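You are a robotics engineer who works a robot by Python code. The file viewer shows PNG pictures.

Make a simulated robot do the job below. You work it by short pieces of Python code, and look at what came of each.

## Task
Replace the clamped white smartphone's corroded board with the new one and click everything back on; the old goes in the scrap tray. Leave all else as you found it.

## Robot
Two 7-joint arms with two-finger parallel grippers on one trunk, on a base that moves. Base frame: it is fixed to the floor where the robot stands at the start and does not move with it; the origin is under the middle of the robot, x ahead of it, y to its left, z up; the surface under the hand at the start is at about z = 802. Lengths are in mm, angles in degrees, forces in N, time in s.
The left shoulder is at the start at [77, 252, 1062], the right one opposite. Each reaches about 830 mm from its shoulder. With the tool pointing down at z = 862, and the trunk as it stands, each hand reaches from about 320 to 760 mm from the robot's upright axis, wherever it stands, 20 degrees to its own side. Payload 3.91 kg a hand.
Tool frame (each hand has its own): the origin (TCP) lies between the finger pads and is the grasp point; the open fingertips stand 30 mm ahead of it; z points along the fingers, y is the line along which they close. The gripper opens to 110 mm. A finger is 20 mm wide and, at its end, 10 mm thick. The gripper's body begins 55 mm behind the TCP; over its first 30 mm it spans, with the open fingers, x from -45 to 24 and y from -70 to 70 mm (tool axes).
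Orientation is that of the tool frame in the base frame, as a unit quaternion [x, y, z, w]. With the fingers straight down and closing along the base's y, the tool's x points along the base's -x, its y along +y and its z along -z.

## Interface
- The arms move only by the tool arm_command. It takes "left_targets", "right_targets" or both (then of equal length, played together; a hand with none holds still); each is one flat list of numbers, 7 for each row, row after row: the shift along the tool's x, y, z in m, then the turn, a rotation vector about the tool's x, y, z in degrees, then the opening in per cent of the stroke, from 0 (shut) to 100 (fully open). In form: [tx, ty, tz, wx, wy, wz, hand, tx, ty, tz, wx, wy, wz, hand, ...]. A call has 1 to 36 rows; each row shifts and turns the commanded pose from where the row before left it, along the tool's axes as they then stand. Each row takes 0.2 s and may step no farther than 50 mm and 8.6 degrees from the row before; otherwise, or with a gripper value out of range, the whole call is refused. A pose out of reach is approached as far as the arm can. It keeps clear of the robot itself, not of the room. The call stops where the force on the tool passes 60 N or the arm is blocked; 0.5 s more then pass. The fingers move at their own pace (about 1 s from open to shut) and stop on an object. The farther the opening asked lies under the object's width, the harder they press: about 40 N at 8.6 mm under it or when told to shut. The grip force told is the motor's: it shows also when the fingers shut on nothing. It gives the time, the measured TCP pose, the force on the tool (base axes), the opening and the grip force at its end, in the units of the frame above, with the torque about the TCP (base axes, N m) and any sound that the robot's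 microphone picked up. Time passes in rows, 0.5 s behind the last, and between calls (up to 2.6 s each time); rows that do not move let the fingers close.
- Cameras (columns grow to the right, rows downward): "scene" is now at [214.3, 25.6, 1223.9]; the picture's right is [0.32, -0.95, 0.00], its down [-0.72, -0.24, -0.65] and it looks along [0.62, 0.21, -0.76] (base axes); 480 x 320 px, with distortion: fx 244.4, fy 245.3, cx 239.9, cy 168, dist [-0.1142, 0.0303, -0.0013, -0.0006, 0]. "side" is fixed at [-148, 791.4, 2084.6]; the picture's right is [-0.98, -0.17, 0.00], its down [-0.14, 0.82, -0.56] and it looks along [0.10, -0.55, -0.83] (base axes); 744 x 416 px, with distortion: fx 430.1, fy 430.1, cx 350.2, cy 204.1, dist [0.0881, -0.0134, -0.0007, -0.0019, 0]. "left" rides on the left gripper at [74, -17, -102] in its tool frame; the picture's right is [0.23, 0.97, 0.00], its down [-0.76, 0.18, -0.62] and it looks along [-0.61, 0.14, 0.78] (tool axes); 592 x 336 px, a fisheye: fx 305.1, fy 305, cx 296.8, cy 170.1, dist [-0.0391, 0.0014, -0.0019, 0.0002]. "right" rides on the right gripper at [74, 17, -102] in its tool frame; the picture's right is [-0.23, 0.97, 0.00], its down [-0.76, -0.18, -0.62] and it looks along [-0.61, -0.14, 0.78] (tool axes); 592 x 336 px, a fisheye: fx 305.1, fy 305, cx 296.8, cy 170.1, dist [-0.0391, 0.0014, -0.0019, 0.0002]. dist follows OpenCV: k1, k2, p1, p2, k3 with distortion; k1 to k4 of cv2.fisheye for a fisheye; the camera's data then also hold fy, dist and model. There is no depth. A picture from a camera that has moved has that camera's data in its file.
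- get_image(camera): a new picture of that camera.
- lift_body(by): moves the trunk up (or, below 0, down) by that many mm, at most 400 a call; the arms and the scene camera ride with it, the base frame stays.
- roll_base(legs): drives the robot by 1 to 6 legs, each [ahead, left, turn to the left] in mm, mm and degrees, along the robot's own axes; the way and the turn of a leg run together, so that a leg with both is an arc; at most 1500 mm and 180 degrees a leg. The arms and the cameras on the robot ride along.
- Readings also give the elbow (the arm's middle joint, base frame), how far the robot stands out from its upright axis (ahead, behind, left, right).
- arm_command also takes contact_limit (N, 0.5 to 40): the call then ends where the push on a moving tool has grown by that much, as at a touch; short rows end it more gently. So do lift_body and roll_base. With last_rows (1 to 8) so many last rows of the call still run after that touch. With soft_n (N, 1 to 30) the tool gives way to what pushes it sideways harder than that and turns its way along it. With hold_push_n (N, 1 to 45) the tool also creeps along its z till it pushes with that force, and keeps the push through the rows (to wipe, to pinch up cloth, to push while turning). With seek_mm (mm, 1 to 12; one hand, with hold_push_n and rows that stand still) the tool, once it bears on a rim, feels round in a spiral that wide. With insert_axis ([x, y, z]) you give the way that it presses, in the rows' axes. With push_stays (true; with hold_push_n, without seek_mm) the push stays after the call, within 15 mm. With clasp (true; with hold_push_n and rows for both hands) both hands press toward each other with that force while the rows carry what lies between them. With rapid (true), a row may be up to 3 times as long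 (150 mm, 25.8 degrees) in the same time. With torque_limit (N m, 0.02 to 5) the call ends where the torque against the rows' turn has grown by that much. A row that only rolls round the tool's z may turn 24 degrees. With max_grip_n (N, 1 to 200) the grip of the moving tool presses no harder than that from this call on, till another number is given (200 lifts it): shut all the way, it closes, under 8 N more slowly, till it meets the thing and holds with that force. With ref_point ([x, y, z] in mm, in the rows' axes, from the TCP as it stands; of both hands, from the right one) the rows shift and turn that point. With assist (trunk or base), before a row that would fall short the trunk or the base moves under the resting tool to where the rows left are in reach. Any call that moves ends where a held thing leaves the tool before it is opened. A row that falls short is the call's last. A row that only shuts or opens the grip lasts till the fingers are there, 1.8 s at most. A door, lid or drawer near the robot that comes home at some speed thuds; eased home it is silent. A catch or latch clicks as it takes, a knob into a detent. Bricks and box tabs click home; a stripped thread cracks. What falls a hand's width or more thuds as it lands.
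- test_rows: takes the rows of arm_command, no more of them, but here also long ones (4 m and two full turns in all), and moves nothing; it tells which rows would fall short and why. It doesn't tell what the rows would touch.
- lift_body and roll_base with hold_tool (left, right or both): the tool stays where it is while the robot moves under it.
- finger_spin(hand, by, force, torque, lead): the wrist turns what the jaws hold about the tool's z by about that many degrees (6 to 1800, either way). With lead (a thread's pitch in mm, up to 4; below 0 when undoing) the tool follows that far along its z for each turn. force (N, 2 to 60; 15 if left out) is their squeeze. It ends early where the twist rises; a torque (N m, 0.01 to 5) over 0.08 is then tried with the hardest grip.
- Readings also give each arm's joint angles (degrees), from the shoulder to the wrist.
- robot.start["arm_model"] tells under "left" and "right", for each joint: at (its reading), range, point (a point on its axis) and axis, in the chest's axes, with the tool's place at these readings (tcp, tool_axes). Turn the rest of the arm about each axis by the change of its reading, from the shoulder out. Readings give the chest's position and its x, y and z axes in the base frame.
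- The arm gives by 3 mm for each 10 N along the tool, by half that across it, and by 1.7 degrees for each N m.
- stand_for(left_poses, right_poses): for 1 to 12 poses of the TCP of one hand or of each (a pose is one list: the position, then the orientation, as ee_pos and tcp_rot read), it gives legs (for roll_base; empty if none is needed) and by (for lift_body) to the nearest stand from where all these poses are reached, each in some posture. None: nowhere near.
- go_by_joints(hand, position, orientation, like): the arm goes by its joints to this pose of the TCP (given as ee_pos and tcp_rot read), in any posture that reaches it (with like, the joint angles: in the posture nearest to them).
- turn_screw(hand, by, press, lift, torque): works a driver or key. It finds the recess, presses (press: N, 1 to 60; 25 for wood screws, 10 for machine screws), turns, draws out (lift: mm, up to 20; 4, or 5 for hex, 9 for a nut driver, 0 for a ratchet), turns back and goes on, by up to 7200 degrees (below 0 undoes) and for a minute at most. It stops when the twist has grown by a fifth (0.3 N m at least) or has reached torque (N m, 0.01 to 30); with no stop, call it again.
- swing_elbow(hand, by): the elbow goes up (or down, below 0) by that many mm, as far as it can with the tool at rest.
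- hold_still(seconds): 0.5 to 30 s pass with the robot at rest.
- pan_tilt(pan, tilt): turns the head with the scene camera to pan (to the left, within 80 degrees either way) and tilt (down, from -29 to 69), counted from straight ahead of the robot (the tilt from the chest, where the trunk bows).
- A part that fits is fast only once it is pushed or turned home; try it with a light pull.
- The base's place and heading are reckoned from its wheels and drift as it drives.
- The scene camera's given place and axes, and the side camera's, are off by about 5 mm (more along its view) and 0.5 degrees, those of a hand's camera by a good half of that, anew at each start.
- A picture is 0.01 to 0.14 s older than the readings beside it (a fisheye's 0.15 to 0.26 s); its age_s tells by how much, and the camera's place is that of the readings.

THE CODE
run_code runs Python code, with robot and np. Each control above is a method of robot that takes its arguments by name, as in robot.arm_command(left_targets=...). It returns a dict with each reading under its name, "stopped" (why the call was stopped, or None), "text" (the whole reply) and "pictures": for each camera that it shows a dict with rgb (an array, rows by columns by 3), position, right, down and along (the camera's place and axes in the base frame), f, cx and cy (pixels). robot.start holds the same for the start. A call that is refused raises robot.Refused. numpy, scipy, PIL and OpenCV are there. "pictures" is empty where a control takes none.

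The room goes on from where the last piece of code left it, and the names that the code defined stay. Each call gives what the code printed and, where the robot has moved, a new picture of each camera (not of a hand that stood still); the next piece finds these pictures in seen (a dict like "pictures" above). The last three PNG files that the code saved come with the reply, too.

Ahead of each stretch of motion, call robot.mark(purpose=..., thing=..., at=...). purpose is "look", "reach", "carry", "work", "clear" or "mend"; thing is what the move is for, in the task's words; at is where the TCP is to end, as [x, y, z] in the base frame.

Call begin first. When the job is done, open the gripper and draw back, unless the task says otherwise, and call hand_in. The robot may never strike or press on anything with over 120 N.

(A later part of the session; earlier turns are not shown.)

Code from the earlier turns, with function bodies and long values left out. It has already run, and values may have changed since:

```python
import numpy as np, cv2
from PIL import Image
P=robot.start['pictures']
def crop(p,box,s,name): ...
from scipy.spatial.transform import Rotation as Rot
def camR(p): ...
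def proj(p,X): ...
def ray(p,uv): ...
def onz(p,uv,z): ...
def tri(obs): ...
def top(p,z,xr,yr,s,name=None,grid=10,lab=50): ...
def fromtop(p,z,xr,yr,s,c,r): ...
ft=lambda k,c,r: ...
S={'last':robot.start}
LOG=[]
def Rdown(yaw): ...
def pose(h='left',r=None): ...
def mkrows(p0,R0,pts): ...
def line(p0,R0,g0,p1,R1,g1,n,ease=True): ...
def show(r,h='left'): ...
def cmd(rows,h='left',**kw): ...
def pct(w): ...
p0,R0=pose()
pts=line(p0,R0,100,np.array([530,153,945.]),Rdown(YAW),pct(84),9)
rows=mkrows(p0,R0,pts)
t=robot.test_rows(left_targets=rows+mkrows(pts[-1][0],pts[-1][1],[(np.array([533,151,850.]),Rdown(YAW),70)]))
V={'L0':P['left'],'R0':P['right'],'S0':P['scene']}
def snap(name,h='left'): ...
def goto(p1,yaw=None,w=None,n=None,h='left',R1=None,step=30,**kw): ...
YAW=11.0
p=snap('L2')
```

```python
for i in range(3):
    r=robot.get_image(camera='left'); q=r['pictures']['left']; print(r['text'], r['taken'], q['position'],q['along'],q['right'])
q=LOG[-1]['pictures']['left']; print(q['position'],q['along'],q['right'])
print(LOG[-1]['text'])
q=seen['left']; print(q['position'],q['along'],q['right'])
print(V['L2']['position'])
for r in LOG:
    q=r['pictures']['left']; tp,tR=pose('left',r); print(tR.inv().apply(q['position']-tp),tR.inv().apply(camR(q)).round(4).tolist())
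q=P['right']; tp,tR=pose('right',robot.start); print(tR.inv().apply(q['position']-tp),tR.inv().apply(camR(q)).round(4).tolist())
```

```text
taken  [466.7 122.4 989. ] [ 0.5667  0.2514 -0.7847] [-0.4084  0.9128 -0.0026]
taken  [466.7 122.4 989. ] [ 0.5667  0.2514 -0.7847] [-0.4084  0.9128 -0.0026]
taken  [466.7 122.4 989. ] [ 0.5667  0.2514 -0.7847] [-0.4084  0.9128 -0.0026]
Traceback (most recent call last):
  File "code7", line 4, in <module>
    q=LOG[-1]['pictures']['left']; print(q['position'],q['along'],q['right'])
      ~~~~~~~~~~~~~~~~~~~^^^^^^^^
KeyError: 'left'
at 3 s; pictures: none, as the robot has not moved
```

```python
print(LOG[-1]['text']); print(LOG[-1]['pictures'].keys())
q=seen['left']; print(q['position'],q['along'],q['right'])
q=P['right']; tp,tR=pose('right',robot.start); print(tR.inv().apply(q['position']-tp),tR.inv().apply(camR(q)).round(4).tolist())
# tool pose from camera pose using nominal mount
Mc=np.array([[0.2278,0.9737,0.0],[-0.7611,0.1781,-0.6237],[-0.6073,0.1421,0.7817]])
u_,s_,vt_=np.linalg.svd(Mc); Mc=u_@vt_
def toolfromcam(q):
    Rt=camR(q).T@Mc; u_,s_,vt_=np.linalg.svd(Rt); Rt=u_@vt_
    return q['position']-Rt@np.array([74,-17,-102.]),Rt
for k in ['L0','L1','L2']:
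    tp,Rt=toolfromcam(V[k]); print(tp.round(2),V[k]['tp'],Rt[:,2].round(4),np.degrees(np.arctan2(-Rt[1,0],-Rt[0,0])))
```

```text
t: 3.3
left_ee_pos: [533.9, 152.6, 889.6]
left_tcp_rot: [-0.097, 0.995, -0.002, -0.002]
left_wrist_force: [-0.1, -0.5, -0.1]
left_ft_torque: [-0.05, 0.01, -0.01]
left_width: 77.9
left_grip_force: 0.0
left_joint angles: [-45.7, 146.8, 76.3, 97.4, 99.4, -81.7, 73.4]
left_elbow: [365.5, 409.0, 1116.7]
right_ee_pos: [483.0, -77.4, 1012.8]
right_tcp_rot: [0.0, 1.0, 0.0, 0.001]
right_wrist_force: [-0.3, 0.2, 0.4]
right_ft_torque: [-0.02, -0.01, -0.02]
right_width: 109.9
right_grip_force: 0.1
right_joint angles: [121.5, 20.5, -64.4, 98.6, -86.8, 115.1, -101.4]
right_elbow: [398.0, -343.1, 1071.7]
left joints allow a turn about the tool's z of: [240.0, -90.0]
trunk travel left (down, up): [-325.0, 189.0]
robot x, y, heading: [4.1, -2.1, 0.0]
stands out: [584.0, 311.0, 482.0, 415.0]
chest position: [60.1, -0.1, 1072.2]
chest axes: [[0.8457, 0.0, -0.5336], [0.0, 1.0, 0.0001], [0.5336, -0.0001, 0.8457]]
head pan, tilt: [18.7, 49.5]
dict_keys([])
[466.7 122.4 989. ] [ 0.5667  0.2514 -0.7847] [-0.4084  0.9128 -0.0026]
[  72.28502006   17.1        -103.88997004] [[-0.2278, 0.9737, 0.0016], [-0.7636, -0.1776, -0.6208], [-0.6042, -0.1426, 0.784]]
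[ 425.3   374.35 1060.61] [ 424.4  375.5 1061.4] [ 2.e-04 -2.e-04 -1.e+00] 0.05234504114993899
[531.22 152.34 944.08] [530.1 152.  945.3] [ 0.001   0.0036 -1.    ] 11.141147201450648
[535.79 152.69 886.64] [533.9 152.6 889.6] [-0.0034 -0.0043 -1.    ] 10.937477385630723
at 3 s; pictures: none, as the robot has not moved
```

```python
def rest(s=0.5,h='left'):
    r=robot.hold_still(seconds=s); S['last']=r; LOG.append(r); show(r,h); return r
r=rest(); print(r['left_joint angles'],r['left_elbow'],r['chest position'])
p=snap('L2b'); print(p['position'],toolfromcam(p)[0])
```

```text
t 3.8 pos [534.6 152.9 887.8] yaw 11.14 zaxis [-0.0036 -0.0044 -1.    ] F [-0.3, -0.5, 1.0] T [0.01, -0.01, -0.01] w 77.9 gf 0.1 stop None
[-45.6, 146.8, 76.3, 97.4, 99.4, -81.7, 73.4] [365.5, 409.0, 1116.7] [60.0, -0.0, 1072.2]
[466.4 122.4 989.5] [535.55926365 152.64431356 887.17073855]
at 4 s; pictures: scene, side
```

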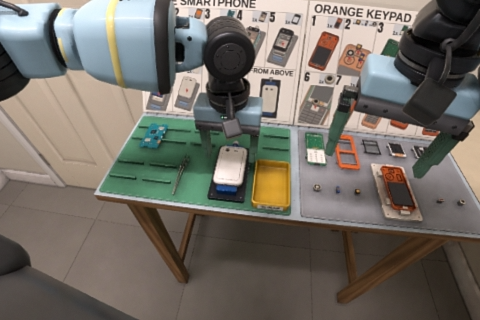

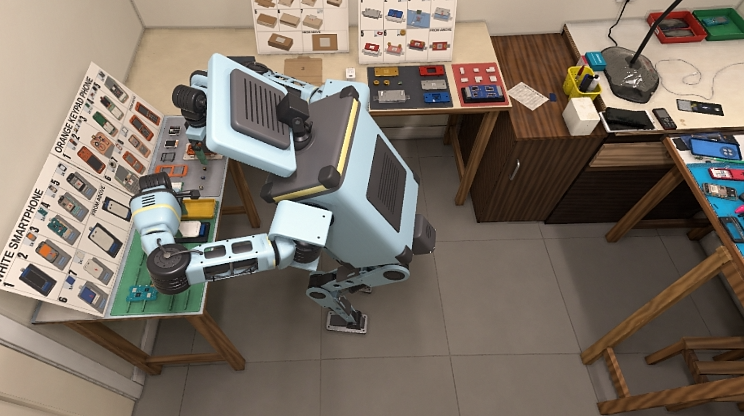

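```python
def toolcam(q,dt=np.zeros(3),dr=np.zeros(3)):
    M=Rot.from_rotvec(dr).as_matrix()@Mc
    c=dict(q); c['position']=np.array([74,-17,-102.])+dt; c['right'],c['down'],c['along']=M
    return c
def overlay(q,polys,box,s,cam=None,col=(255,0,0)):
    im=np.array(Image.fromarray(q['rgb']).crop(box).resize((int((box[2]-box[0])*s),int((box[3]-box[1])*s)),Image.BICUBIC))
    for pl in polys:
        uv=proj(cam or q,np.array(pl,float)); uv=(uv+0.5-np.array(box[:2]))*s-0.5
        cv2.polylines(im,[np.round(uv*16).astype(np.int32)],False,col,1,cv2.LINE_AA,4)
    return im
def fpolys(w):
    out=[]
    for sg in (-1,1):
        y=sg*w/2
        out.append([(10,y,0),(10,y,30),(-10,y,30),(-10,y,0)])
        out.append([(10,y,30),(10,y+sg*10,30)])
    return out
ims=[]
for k in ['L0','L1','L2']:
    q=V[k]; c=toolcam(q); row=[]
    for sg in (-1,1):
        u,v=proj(c,np.array([10,sg*q['w']/2,30.])); u=int(u);v=int(v)
        row.append(overlay(q,fpolys(q['w']),(u-35,v-12,u+35,v+48),7,c)); print(k,sg,u-35,v-12)
    ims.append(np.hstack(row))
im=np.vstack(ims); im=(255*(im/255.)**0.7).astype(np.uint8); Image.fromarray(im).save('a.png')
a=cv2.cvtColor(V['L2']['rgb'],cv2.COLOR_RGB2GRAY).astype(np.float32)[0:200,220:370];b=cv2.cvtColor(V['L2b']['rgb'],cv2.COLOR_RGB2GRAY).astype(np.float32)[0:200,220:370]
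print(cv2.phaseCorrelate(a,b))
```

```text
L0 -1 155 74
L0 1 367 118
L1 -1 180 78
L1 1 345 113
L2 -1 186 79
L2 1 340 111
((0.7146719519339371, -0.472859001040959), 0.9665553881327311)
at 4 s; pictures: a.png
```

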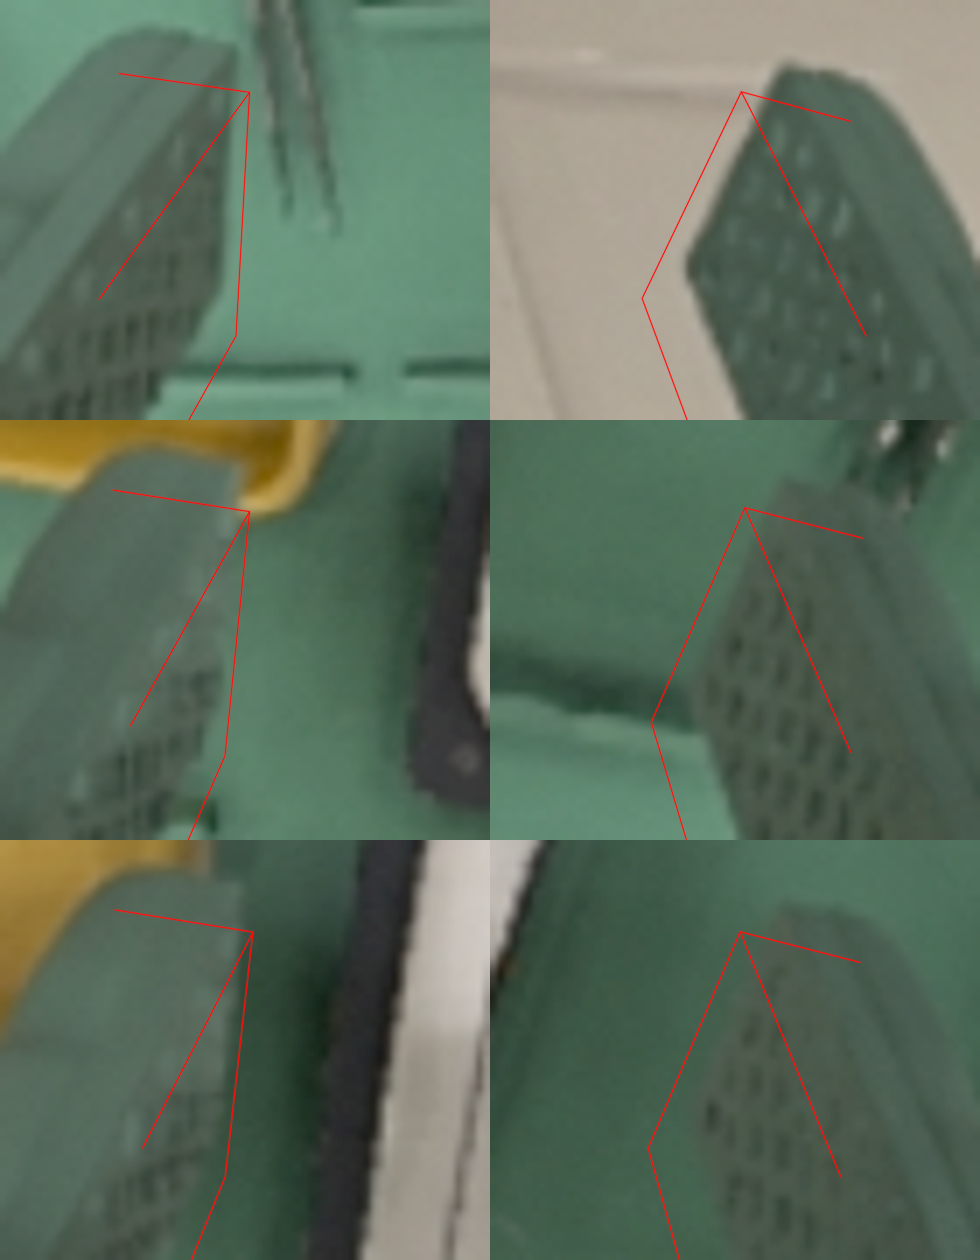

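```python
def gray(im): return cv2.cvtColor(im,cv2.COLOR_RGB2GRAY)
def shift(a,b,box):
    x0,y0,x1,y1=box
    A=gray(a['rgb']).astype(np.float32)[y0:y1,x0:x1];B=gray(b['rgb']).astype(np.float32)[y0:y1,x0:x1]
    W=np.eye(2,3,dtype=np.float32); cc,W=cv2.findTransformECC(A,B,W,cv2.MOTION_TRANSLATION,(3,100,1e-6),None,3); return W[:,2],cc
print(shift(V['L2'],V['L2b'],(220,0,370,200)))
def avgsnap(name,n=4,h='left'):
    acc=[]
    for i in range(n):
        r=robot.get_image(camera=h); acc.append(r['pictures'][h]['rgb'].astype(np.float32))
    p=dict(r['pictures'][h]); p['rgb']=np.round(np.mean(acc,0)).astype(np.uint8)
    p['tp'],p['tR']=pose(h); p['w']=S['last'][h+'_width']; V[name]=p
    return p,float(np.std(acc[0]-acc[-1]))
p,sd=avgsnap('L2c'); print(sd)
for k,n in (('L0','a'),('L1','b'),('L2c','c')):
    im=Image.fromarray((255*(V[k]['rgb']/255.)**0.8).astype(np.uint8)).crop((0,0,592,260)).resize((592*3,780),Image.BICUBIC); im.save(n+'.png')
```

```text
(array([ 0.5880467 , -0.52064127], dtype=float32), 0.998311308208744)
2.936326265335083
at 4 s; pictures: a.png, b.png, c.png
```

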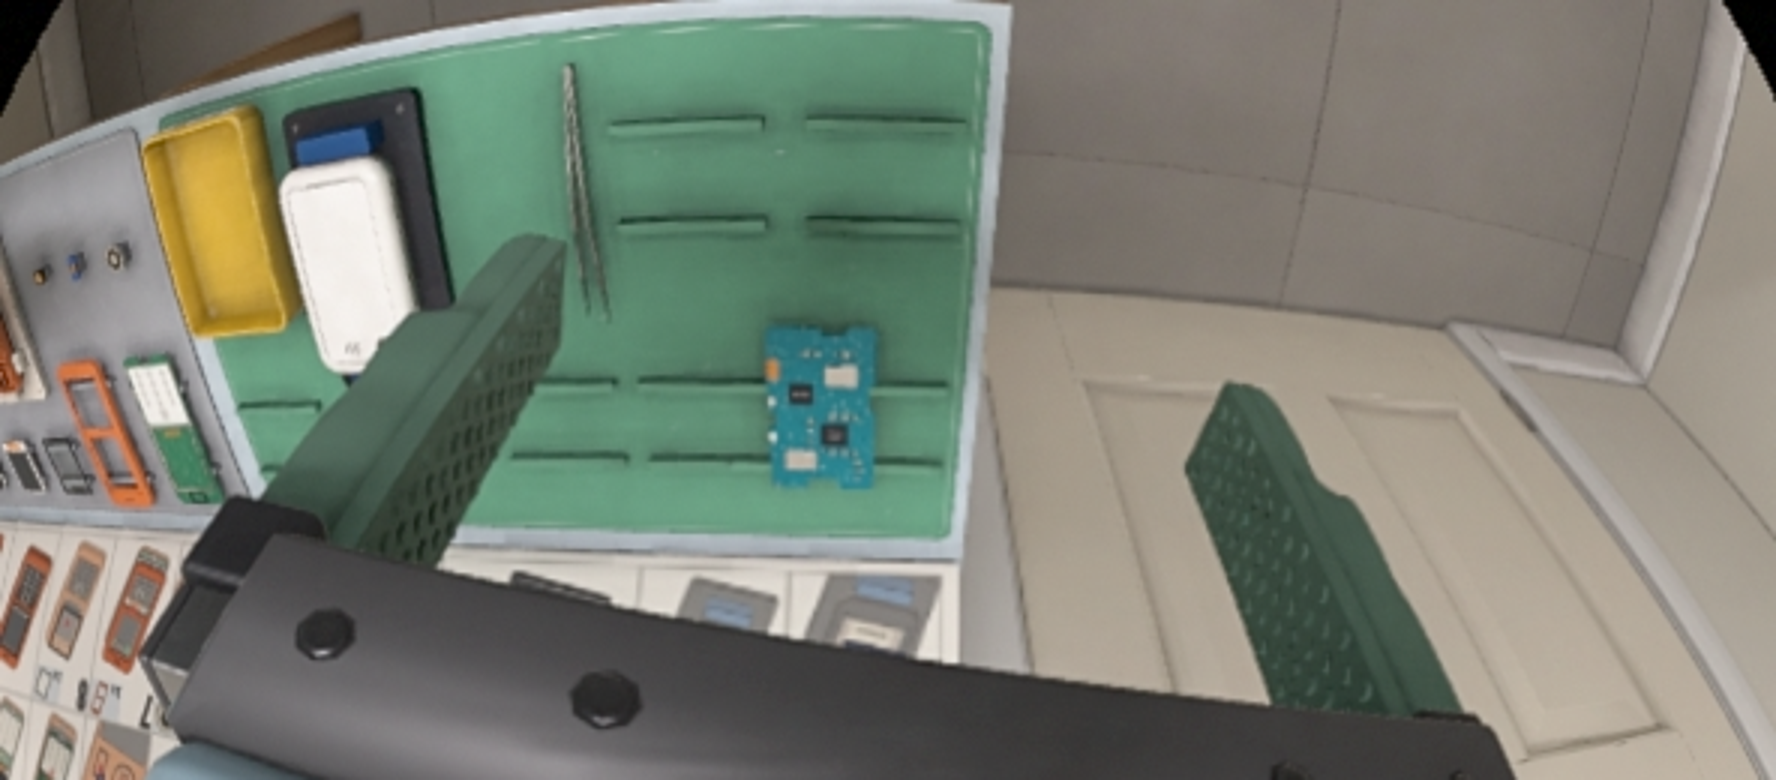

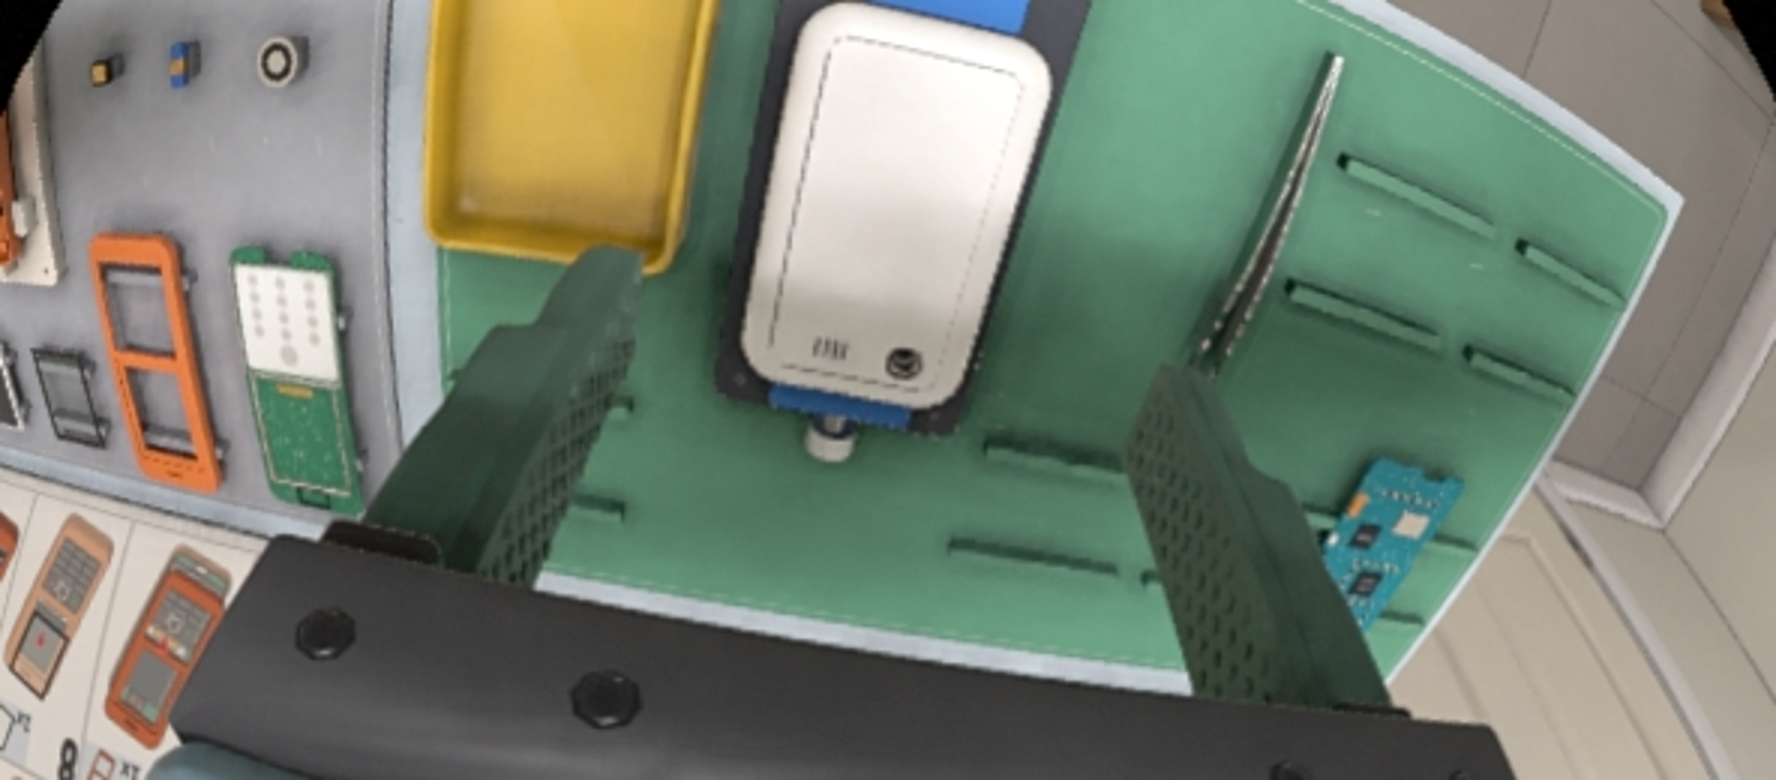

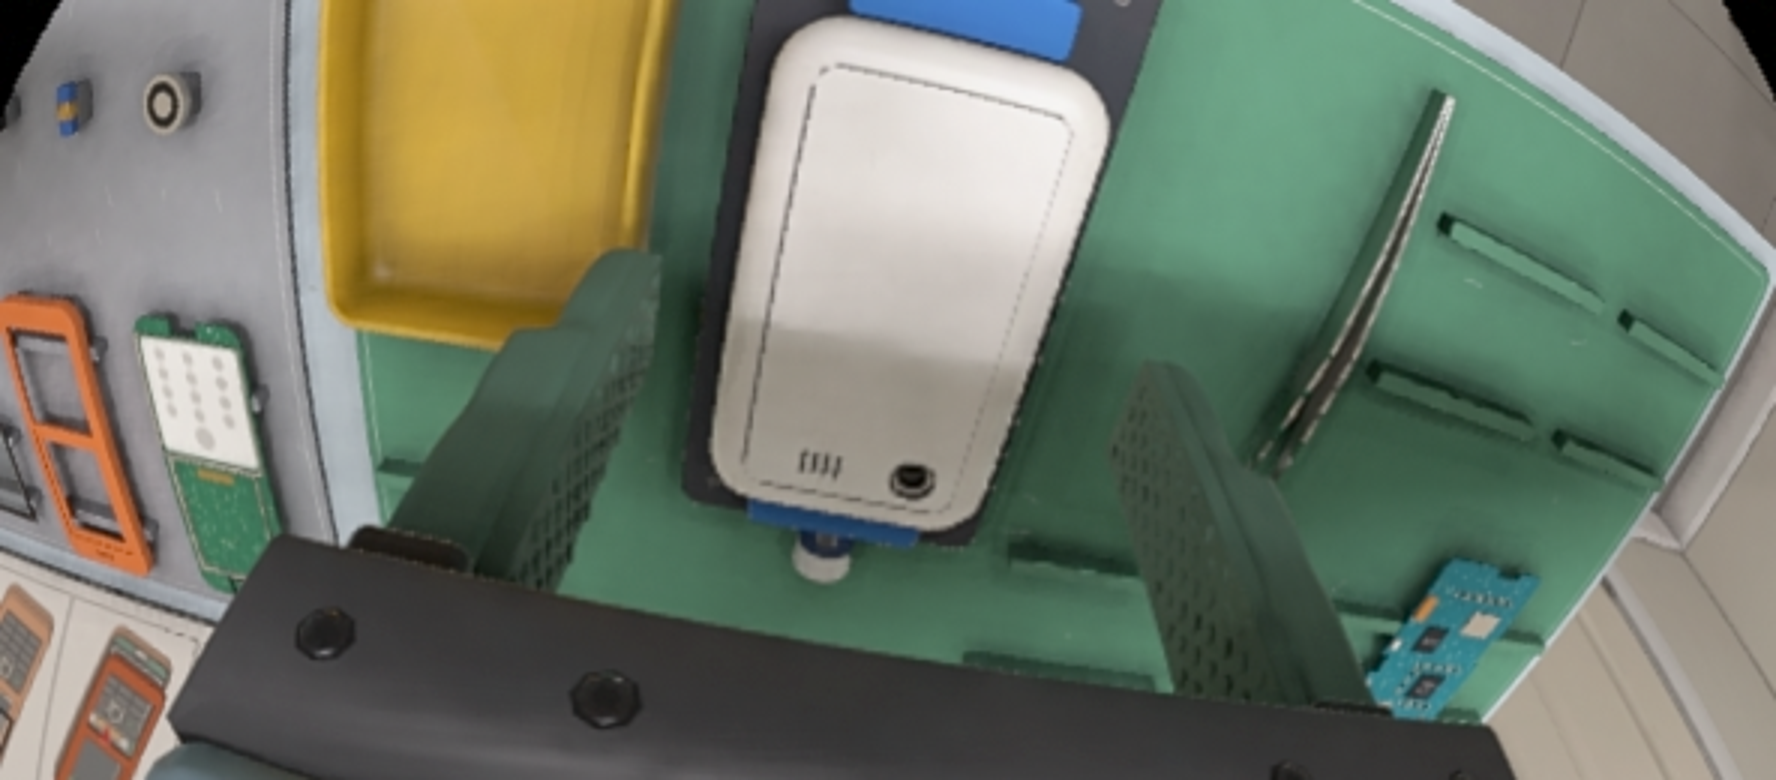

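```python
from scipy.optimize import least_squares
def px3(c,r): return np.array([(c+0.5)/3-0.5,(r+0.5)/3-0.5])
OBS={}
def addobs(v,d,f=px3):
    for k,c in d.items(): OBS[(v,k)]=f(*c)
addobs('L0',dict(spk=(352,349),can=(842,376),chip1=(800,394),chip2=(834,435),orange=(772,369),scA=(692,153),scB=(781,152),ring=(116,257),tcorner=(1011,5)))
addobs('L1',dict(spk=(830,348),can=(1411,525),chip1=(1364,537),chip2=(1366,583),orange=(1357,504),scA=(1374,212),scB=(1476,266),ring=(277,62),tcorner=(1684,201),kp=(289,355),by=(178,67)))
addobs('L2c',dict(spk=(820,464),can=(1480,626),chip1=(1432,639),chip2=(1426,686),orange=(1427,609),scA=(1474,282),scB=(1578,343),ring=(163,104),kp=(205,438),by=(67,108)))
# finger observations: (view, side, x sign) -> pixel
def fp(o,c,r): return np.array([o[0]+(c+0.5)/7-0.5,o[1]+(r+0.5)/7-0.5])
FO=[(110.1,-1,1,fp((155,74),239,46)),(110.1,-1,-1,fp((155,74),222,290)),(110.1,1,1,fp((367,118),785-490,61)),(110.1,1,-1,fp((367,118),685-490,267)),
    (84.4,-1,1,fp((180,78),244,463-420)),(84.4,1,1,fp((345,113),783-490,478-420)),(84.4,1,-1,fp((345,113),688-490,690-420)),
    (77.9,-1,1,fp((186,79),243,885-840)),(77.9,1,1,fp((340,111),783-490,903-840))]
CAL={'dt':np.zeros(3),'dr':np.zeros(3)}
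def camfrom(q,tp,Rt,dt=None,dr=None):
    dt=CAL['dt'] if dt is None else dt; dr=CAL['dr'] if dr is None else dr
    M=Rot.from_rotvec(dr).as_matrix()@Mc@Rt.T
    c=dict(q); c['position']=tp+Rt@(np.array([74,-17,-102.])+dt); c['right'],c['down'],c['along']=M
    return c
OFF=np.array([0.9,0,-0.8])
def toolmeas(q):
    tp,Rt=toolfromcam(q)
    tp=tp-Rt@np.array([-0.9,0,0.8])
    return tp,Rt
def BA(views,verbose=True,extra=None):
    names=sorted({k for (v,k) in OBS if v in views and sum((w,k) in OBS for w in views)>=2})
    X0=[tri([(V[v],OBS[(v,k)]) for v in views if (v,k) in OBS])[0] for k in names]
    meas={v:toolmeas(V[v]) for v in views}
    nv=len(views)
    def unpack(x):
        dt=x[:3];dr=x[3:6];fx=x[6:9];dv=x[9:9+6*nv].reshape(nv,6);X=x[9+6*nv:].reshape(-1,3)
        T={v:(meas[v][0]+dv[i,:3],Rot.from_rotvec(dv[i,3:]).as_matrix()@meas[v][1]) for i,v in enumerate(views)}
        return dt,dr,fx,dv,dict(zip(names,X)),T
    def res(x):
        dt,dr,fx,dv,X,T=unpack(x); out=[dt/2.5,dr/np.radians(0.35),fx/np.array([2,1.0,0.4]),(dv[:,:3]/0.45).ravel(),(dv[:,3:]/np.radians(0.08)).ravel()]
        for v in views:
            c=camfrom(V[v],*T[v],dt,dr); ks=[k for k in names if (v,k) in OBS]
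            if ks: out.append(((proj(c,np.array([X[k] for k in ks]))-np.array([OBS[(v,k)] for k in ks]))/0.35).ravel())
        c=toolcam(V['L0'],dt,dr)
        out.append(((proj(c,np.array([[sx*(10+fx[1]),sg*(w/2+fx[0]),30+fx[2]] for w,sg,sx,uv in FO]))-np.array([f[3] for f in FO]))/0.5).ravel())
        if extra: out.append(extra(X,T))
        return np.concatenate(out)
    x0=np.r_[np.zeros(9+6*nv),np.ravel(X0)]
    s=least_squares(res,x0,loss='soft_l1',x_scale='jac')
    dt,dr,fx,dv,X,T=unpack(s.x)
    C=np.linalg.pinv(s.jac.T@s.jac); sd=np.sqrt(np.diag(C))
    CAL.update(dt=dt,dr=dr,fx=fx,X=X,T=T)
    if verbose:
        print('cost',s.cost,'dt',dt.round(2),sd[:3].round(2),'dr',np.degrees(dr).round(2),np.degrees(sd[3:6]).round(2),'fx',fx.round(2),sd[6:9].round(2))
        for i,v in enumerate(views): print(v,T[v][0].round(2),dv[i,:3].round(2),np.degrees(dv[i,3:]).round(2))
        for i,k in enumerate(names): print(k,X[k].round(2),sd[9+6*nv+3*i:][:3].round(2),[ (proj(camfrom(V[v],*T[v]),X[k])-OBS[(v,k)]).round(1).tolist() for v in views if (v,k) in OBS])
        print(res(s.x)[-2*len(FO):].round(1)*0.5)
BA(['L0','L1','L2c'])
```

```text
cost 21.58632930131693 dt [-2.62 -0.62  1.62] [1.12 0.58 1.7 ] dr [0.59 0.02 0.2 ] [0.27 0.19 0.1 ] fx [ 1.24 -0.19 -0.04] [0.62 0.17 0.4 ]
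L0 [ 424.63  374.39 1061.47] [0.22 0.04 0.06] [-0.01 -0.03  0.  ]
L1 [529.99 151.84 944.92] [-0.34 -0.33  0.05] [-0.05  0.06 -0.06]
L2c [534.75 152.74 887.86] [ 0.07  0.27 -0.11] [ 0.05 -0.04  0.13]
by [567.5  -83.57 806.35] [2.37 4.11 4.64] [[-0.1, -0.4], [0.1, 0.3]]
can [561.56 382.56 811.37] [1.23 0.99 1.96] [[0.0, 0.2], [-0.3, -0.1], [0.3, -0.1]]
chip1 [574.22 365.88 812.08] [1.2  0.99 1.95] [[0.0, -0.1], [0.1, -0.4], [-0.1, 0.4]]
chip2 [592.77 385.29 811.82] [1.25 1.04 2.02] [[0.1, -0.2], [-0.3, -0.1], [0.2, 0.2]]
kp [662.35 -19.92 808.17] [3.86 2.75 4.44] [[0.0, 0.0], [-0.0, -0.0]]
orange [564.07 351.28 812.19] [1.16 0.97 1.89] [[-0.0, 0.0], [-0.1, 0.1], [0.1, -0.1]]
ring [557.31 -36.72 809.55] [1.94 2.8  4.05] [[-0.1, 0.3], [-0.1, 0.0], [0.1, -0.1]]
scA [475.98 298.24 789.81] [1.24 0.9  1.94] [[-0.1, -1.8], [0.7, 0.9], [-0.6, -0.1]]
scB [467.82 336.9  801.46] [1.16 0.86 1.79] [[-0.0, 0.4], [0.1, 0.0], [-0.0, -0.2]]
spk [574.99 153.59 837.09] [1.24 0.67 2.13] [[0.0, -0.2], [-0.1, 0.0], [0.1, 0.1]]
tcorner [385.76 410.43 801.49] [1.32 0.89 2.05] [[0.0, 0.3], [0.1, -0.3]]
[-0.1  -0.15  0.3  -0.2  -0.3   0.35 -0.45  0.15 -0.45  0.2   0.5  -0.05
  0.4   0.05  0.25 -0.05 -0.2  -0.3 ]
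at 4 s; pictures: none, as the robot has not moved
```

```python
del OBS[('L0','scA')]
BA(['L0','L1','L2c'],extra=lambda X,T: np.array([(X['scA'][2]-802)/1.0,(X['scB'][2]-802)/1.0]))
def cc(v):
    if v in CAL.get('T',{}): return camfrom(V[v],*CAL['T'][v])
    return camfrom(V[v],*toolmeas(V[v]))
PH={'o':np.array([534.,153.]),'yaw':11.0}
def W(u,v,z):
    a=np.radians(PH['yaw']); u,v,z=np.broadcast_arrays(np.asarray(u,float),np.asarray(v,float),np.asarray(z,float))
    return np.stack([PH['o'][0]+u*np.cos(a)-v*np.sin(a),PH['o'][1]+u*np.sin(a)+v*np.cos(a),z],-1)
def UV(X):
    a=np.radians(PH['yaw']); X=np.asarray(X,float); d=X[...,:2]-PH['o']
    return np.stack([d[...,0]*np.cos(a)+d[...,1]*np.sin(a),-d[...,0]*np.sin(a)+d[...,1]*np.cos(a),X[...,2]],-1)
def samp(c,X):
    uv=proj(c,X).astype(np.float32); return np.ascontiguousarray(cv2.remap(c['rgb'],uv[...,0],uv[...,1],cv2.INTER_CUBIC))
def ticks(im,rr,cr,s,g=5,lab=10):
    for x in np.arange(np.ceil(rr[0]/g)*g,rr[1],g):
        r=int(round((rr[1]-x)*s)); L=x%lab==0; cv2.line(im,(0,r),(10 if L else 5,r),(255,0,0),1)
        if L: cv2.putText(im,str(int(x)),(12,r+4),0,0.4,(255,0,0),1)
    for y in np.arange(np.ceil(cr[0]/g)*g,cr[1],g):
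        k=int(round((cr[1]-y)*s)); L=y%lab==0; cv2.line(im,(k,0),(k,10 if L else 5),(255,0,0),1)
        if L: cv2.putText(im,str(int(y)),(k-10,22),0,0.4,(255,0,0),1)
    return im
def gam(im,g): return (255*(im/255.)**g).astype(np.uint8)
def ptop(c,z,ur=(-70,70),vr=(-45,45),s=7,g=1.0,t=True):
    us=np.arange(ur[1],ur[0],-1/s); vs=np.arange(vr[1],vr[0],-1/s)
    im=gam(samp(c,W(us[:,None],vs[None,:],z)),g)
    return ticks(im,ur,vr,s) if t else im
def pside(c,v,ur=(-80,80),zr=(800,845),s=7,g=1.0):
    us=np.arange(ur[1],ur[0],-1/s); zs=np.arange(zr[1],zr[0],-1/s)
    return ticks(gam(samp(c,W(us[None,:],v,zs[:,None])),g),zr,ur,s)
def pend(c,u,vr=(-45,45),zr=(800,845),s=7,g=1.0):
    vs=np.arange(vr[1],vr[0],-1/s); zs=np.arange(zr[1],zr[0],-1/s)
    return ticks(gam(samp(c,W(u,vs[None,:],zs[:,None])),g),zr,vr,s)
def sv(n,*ims,ax=1): Image.fromarray(np.concatenate(ims,ax)).save(n+'.png')
sv('a',ptop(cc('L1'),837),ptop(cc('L2c'),837))
sv('b',ptop(cc('L0'),837),ptop(cc('L2c'),830))
```

```text
cost 12.695228766142005 dt [-2.37 -0.87  1.3 ] [0.87 0.54 1.16] dr [ 0.64 -0.04  0.19] [0.27 0.18 0.1 ] fx [ 1.38 -0.16 -0.05] [0.42 0.14 0.4 ]
L0 [ 424.65  374.39 1061.45] [0.24 0.04 0.04] [-0.01 -0.03  0.  ]
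L1 [529.98 151.73 944.92] [-0.35 -0.43  0.04] [-0.05  0.04 -0.05]
L2c [534.74 152.82 887.92] [ 0.06  0.34 -0.05] [ 0.06 -0.02  0.13]
by [567.84 -84.28 805.71] [2.28 4.14 4.45] [[-0.1, -0.4], [0.1, 0.3]]
can [561.35 382.79 811.92] [1.01 0.95 1.23] [[-0.0, 0.2], [-0.2, -0.0], [0.2, -0.1]]
chip1 [574.05 366.13 812.61] [1.   0.96 1.26] [[0.0, -0.1], [0.2, -0.3], [-0.2, 0.4]]
chip2 [592.56 385.54 812.4 ] [1.04 1.01 1.31] [[0.1, -0.2], [-0.2, -0.0], [0.1, 0.2]]
kp [663.23 -20.51 807.41] [3.76 2.75 4.19] [[0.0, 0.0], [-0.0, -0.0]]
orange [563.89 351.52 812.69] [0.95 0.93 1.17] [[-0.0, -0.0], [-0.0, 0.1], [0.0, -0.1]]
ring [557.75 -37.51 808.65] [1.79 2.81 3.75] [[-0.1, 0.2], [-0.1, -0.0], [0.2, -0.1]]
scA [474.92 288.72 801.92] [0.89 1.14 0.96] [[-0.1, 0.0], [0.1, -0.0]]
scB [467.56 337.06 801.95] [0.97 0.82 0.85] [[-0.0, 0.2], [0.3, 0.1], [-0.1, -0.3]]
spk [575.13 153.68 837.03] [1.04 0.68 1.6 ] [[0.0, -0.3], [-0.0, 0.1], [-0.0, 0.0]]
tcorner [385.53 410.57 801.84] [1.15 0.85 1.39] [[0.0, 0.2], [0.1, -0.2]]
[ 0.35 -0.15 -0.4   0.35 -0.5   0.15 -0.5   0.15  0.5  -0.05  0.4   0.05
  0.25 -0.05 -0.15 -0.25 -0.05 -0.05]
at 4 s; pictures: a.png, b.png
```

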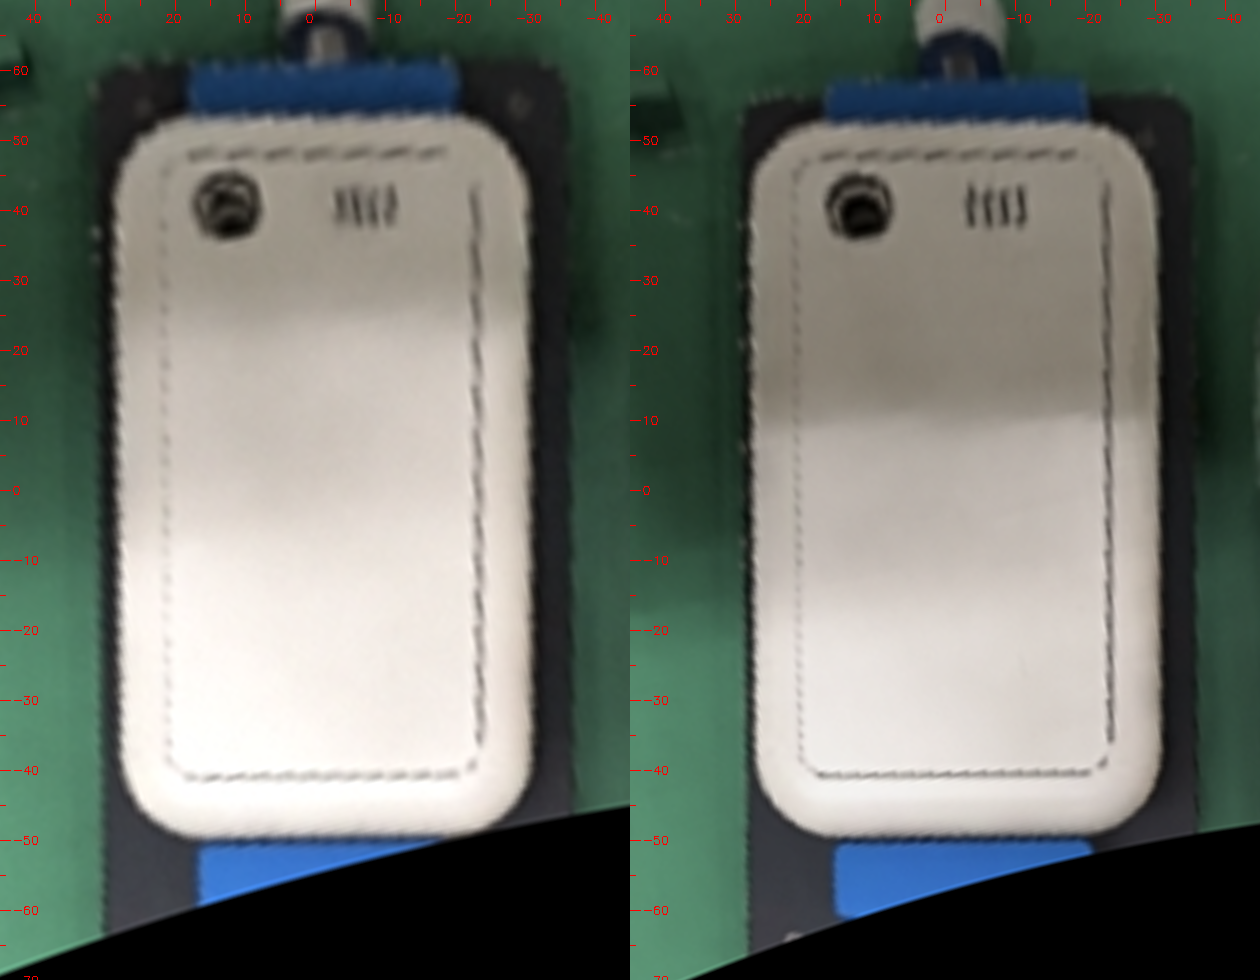

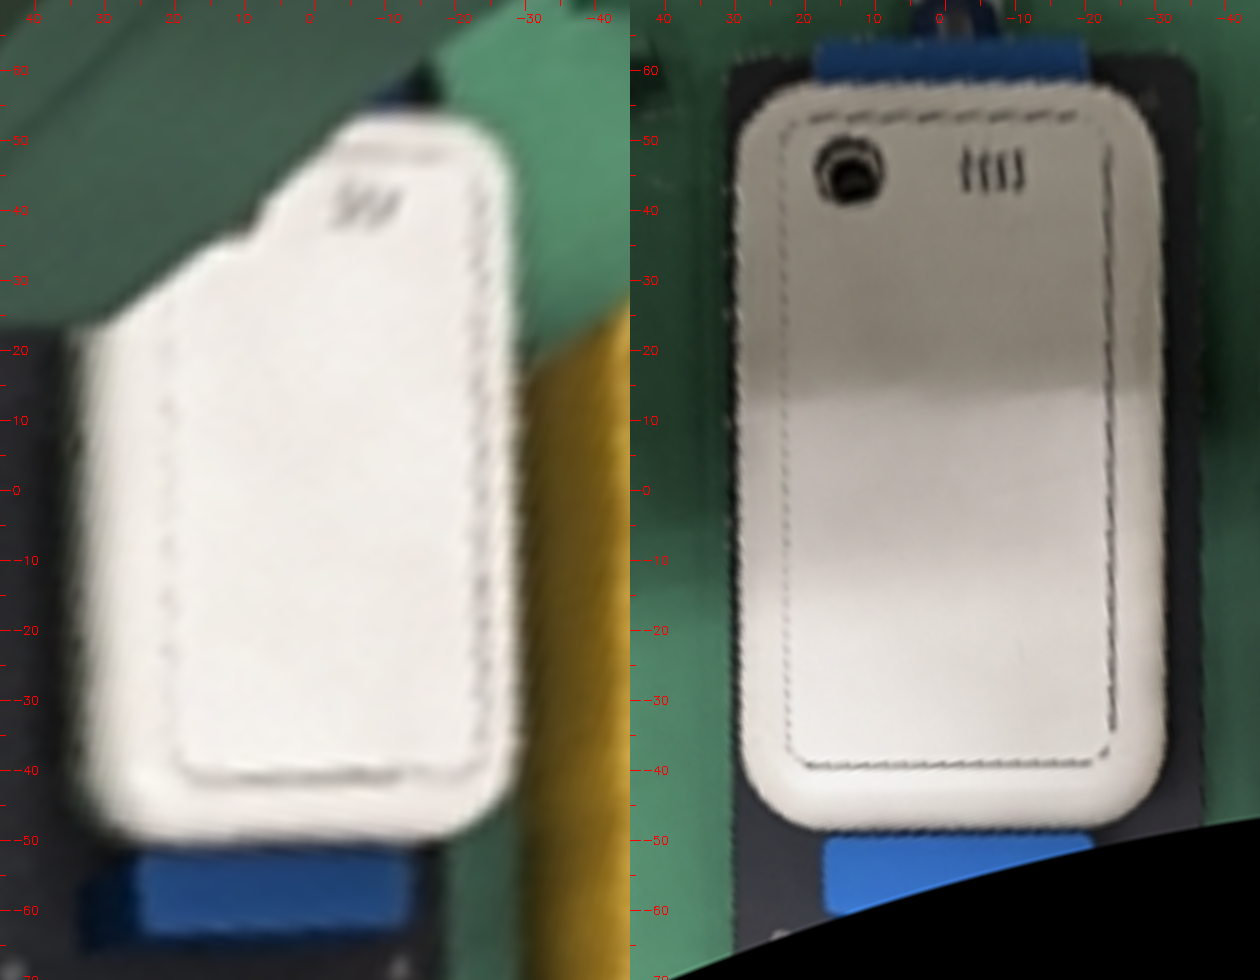

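```python
PH['o']=W(3.6,-1.0,0)[:2]; PH['yaw']=11.4; YAW=11.4; print(PH)
# right camera: align roughly by the speaker slots
ra=[robot.get_image(camera='right')['pictures']['right'] for i in range(6)]
q=dict(ra[-1]); q['rgb']=np.round(np.mean([a['rgb'] for a in ra],0)).astype(np.uint8); V['R1']=q
sv('a',ptop(q,837,g=2.5),ptop(V['R0'],837,g=2.5))
sv('b',pside(cc('L0'),30.3,g=1.0,zr=(805,845)),pside(cc('L0'),30.3,g=2.5,zr=(805,845)),ax=0)
crop(q,(440,0,560,135),8,'c.png')
```

```text
{'o': array([537.72466686, 152.7052852 ]), 'yaw': 11.4}
at 4 s; pictures: a.png, b.png, c.png
```

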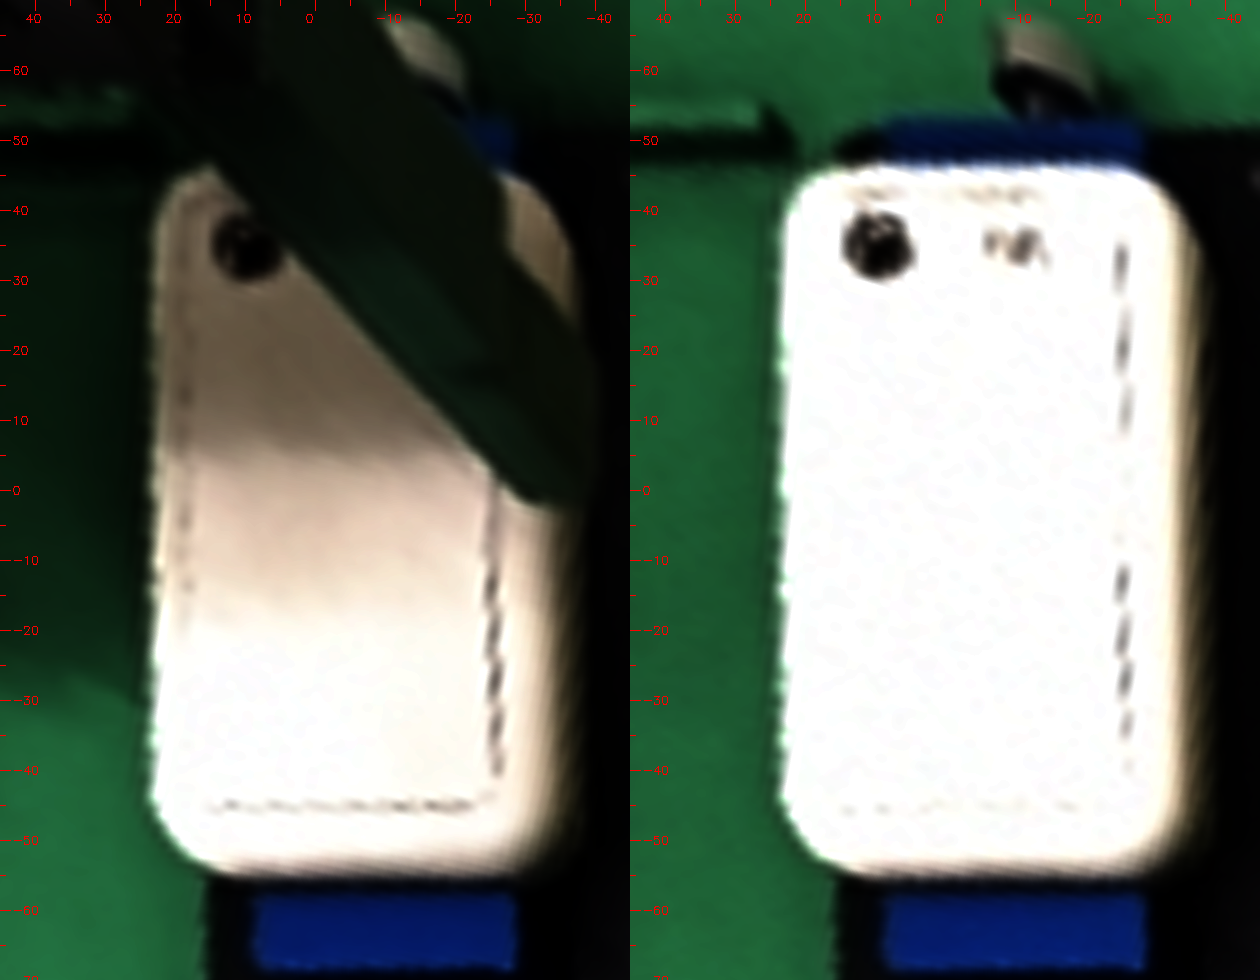

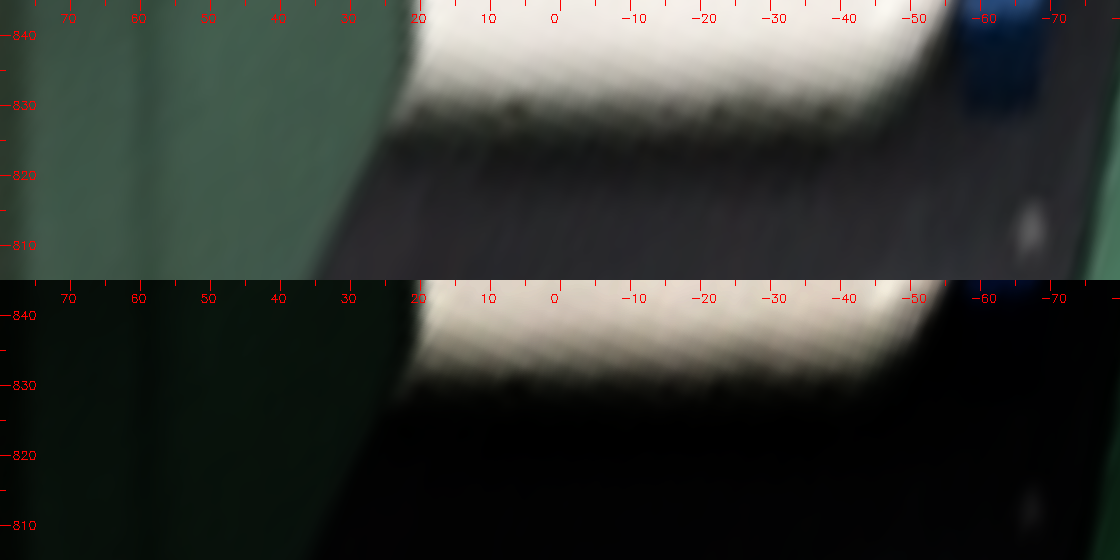

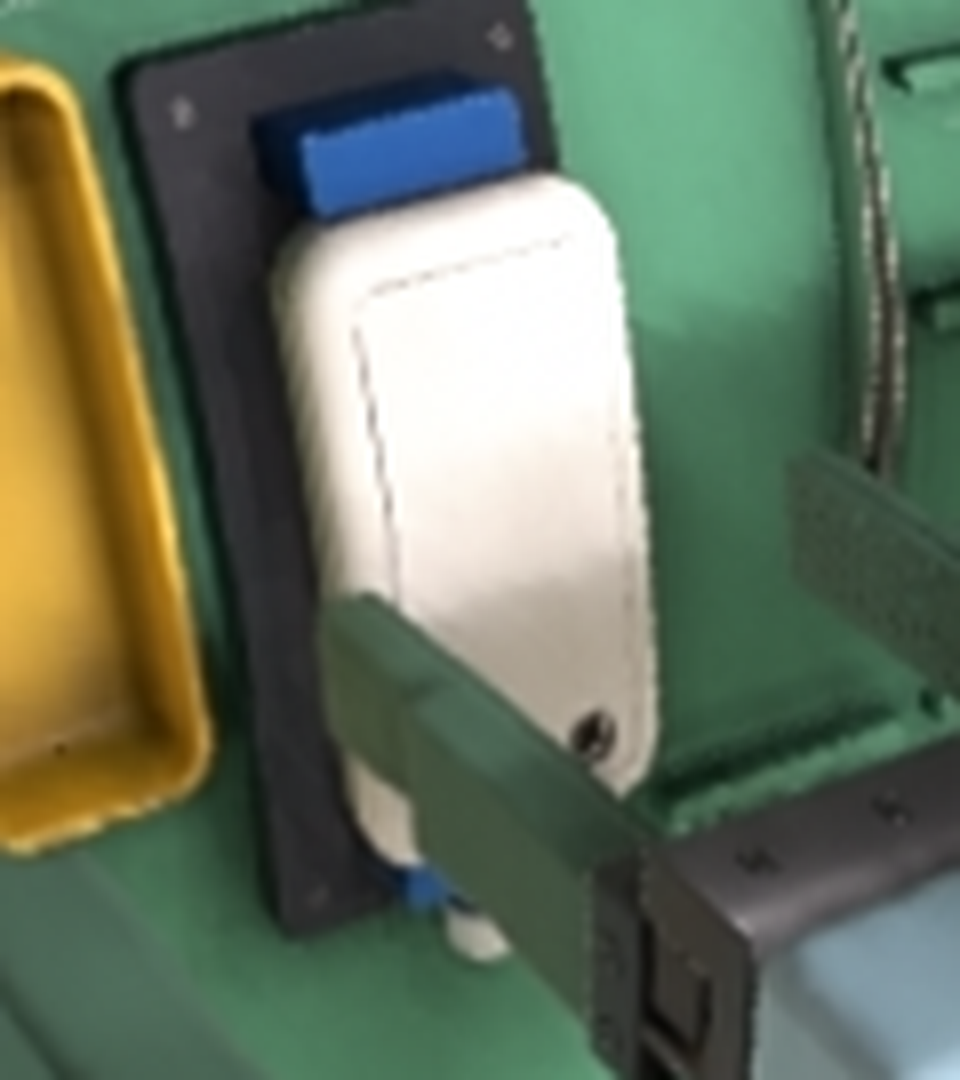

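```python
Rm0=pose('left',robot.start)[1]; Rm1=pose('left',LOG[0])[1]
S['cR']=Rdown(0)*(Rm0.inv()*Rdown(11.3))*(Rm1.inv()*Rdown(11.0)); S['cp']=np.array([534.3,152.9,887.8])
def resync(r=None):
    S['cp'],S['cR']=pose('left',r)
def run(pts,**kw):
    r=cmd(mkrows(S['cp'],S['cR'],pts),**kw)
    S['cp'],S['cR'],S['g']=np.array(pts[-1][0],float),pts[-1][1],pts[-1][2]
    if r['stopped']: resync(r)
    print('   uvz',UV(r['left_ee_pos']).round(1),'cmd',UV(S['cp']).round(1))
    return r
def mv(u,v,z,w=None,n=None,yaw=None,R1=None,step=25,ease=True,**kw):
    p1=W(u,v,z); R1=R1 if R1 is not None else Rdown(PH['yaw'] if yaw is None else yaw)
    n=n or max(1,int(np.ceil(np.linalg.norm(p1-S['cp'])/step)))
    return run(line(S['cp'],S['cR'],S['g'],p1,R1,S['g'] if w is None else pct(w),n,ease),**kw)
def look(name,n=3):
    p,_=avgsnap(name,n); tp,Rt=toolmeas(p)
    print('  cam-tool uvz',UV(tp).round(2),'yaw %.2f'%np.degrees(np.arctan2(-Rt[1,0],-Rt[0,0])),'z',Rt[:,2].round(4)); return cc(name)
robot.mark(purpose='reach',thing='back cover of the white smartphone',at=W(0,0,859.5).tolist())
r=mv(0,0,859.5,w=69,n=4,contact_limit=4)
c=look('L3')
sv('a',ptop(c,837),ptop(c,830))
crop(c,(180,0,420,240),4,'b.png')
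```

```text
t 5.6 pos [537.3 153.  859.8] yaw 11.48 zaxis [-0.0034 -0.0064 -1.    ] F [0.5, 0.3, -0.8] T [0.01, 0.03, 0.04] w 68.9 gf 0.1 stop None
   ["left joints allow a turn about the tool's z of: [240.0, -90.0]"]
   uvz [-4.000e-01  4.000e-01  8.598e+02] cmd [  0.    0.  859.5]
  cam-tool uvz [ 4.0000e-02 -3.7000e-01  8.6049e+02] yaw 11.29 z [-0.0041 -0.0043 -1.    ]
at 6 s; pictures: scene, left, side, a.png, b.png
```

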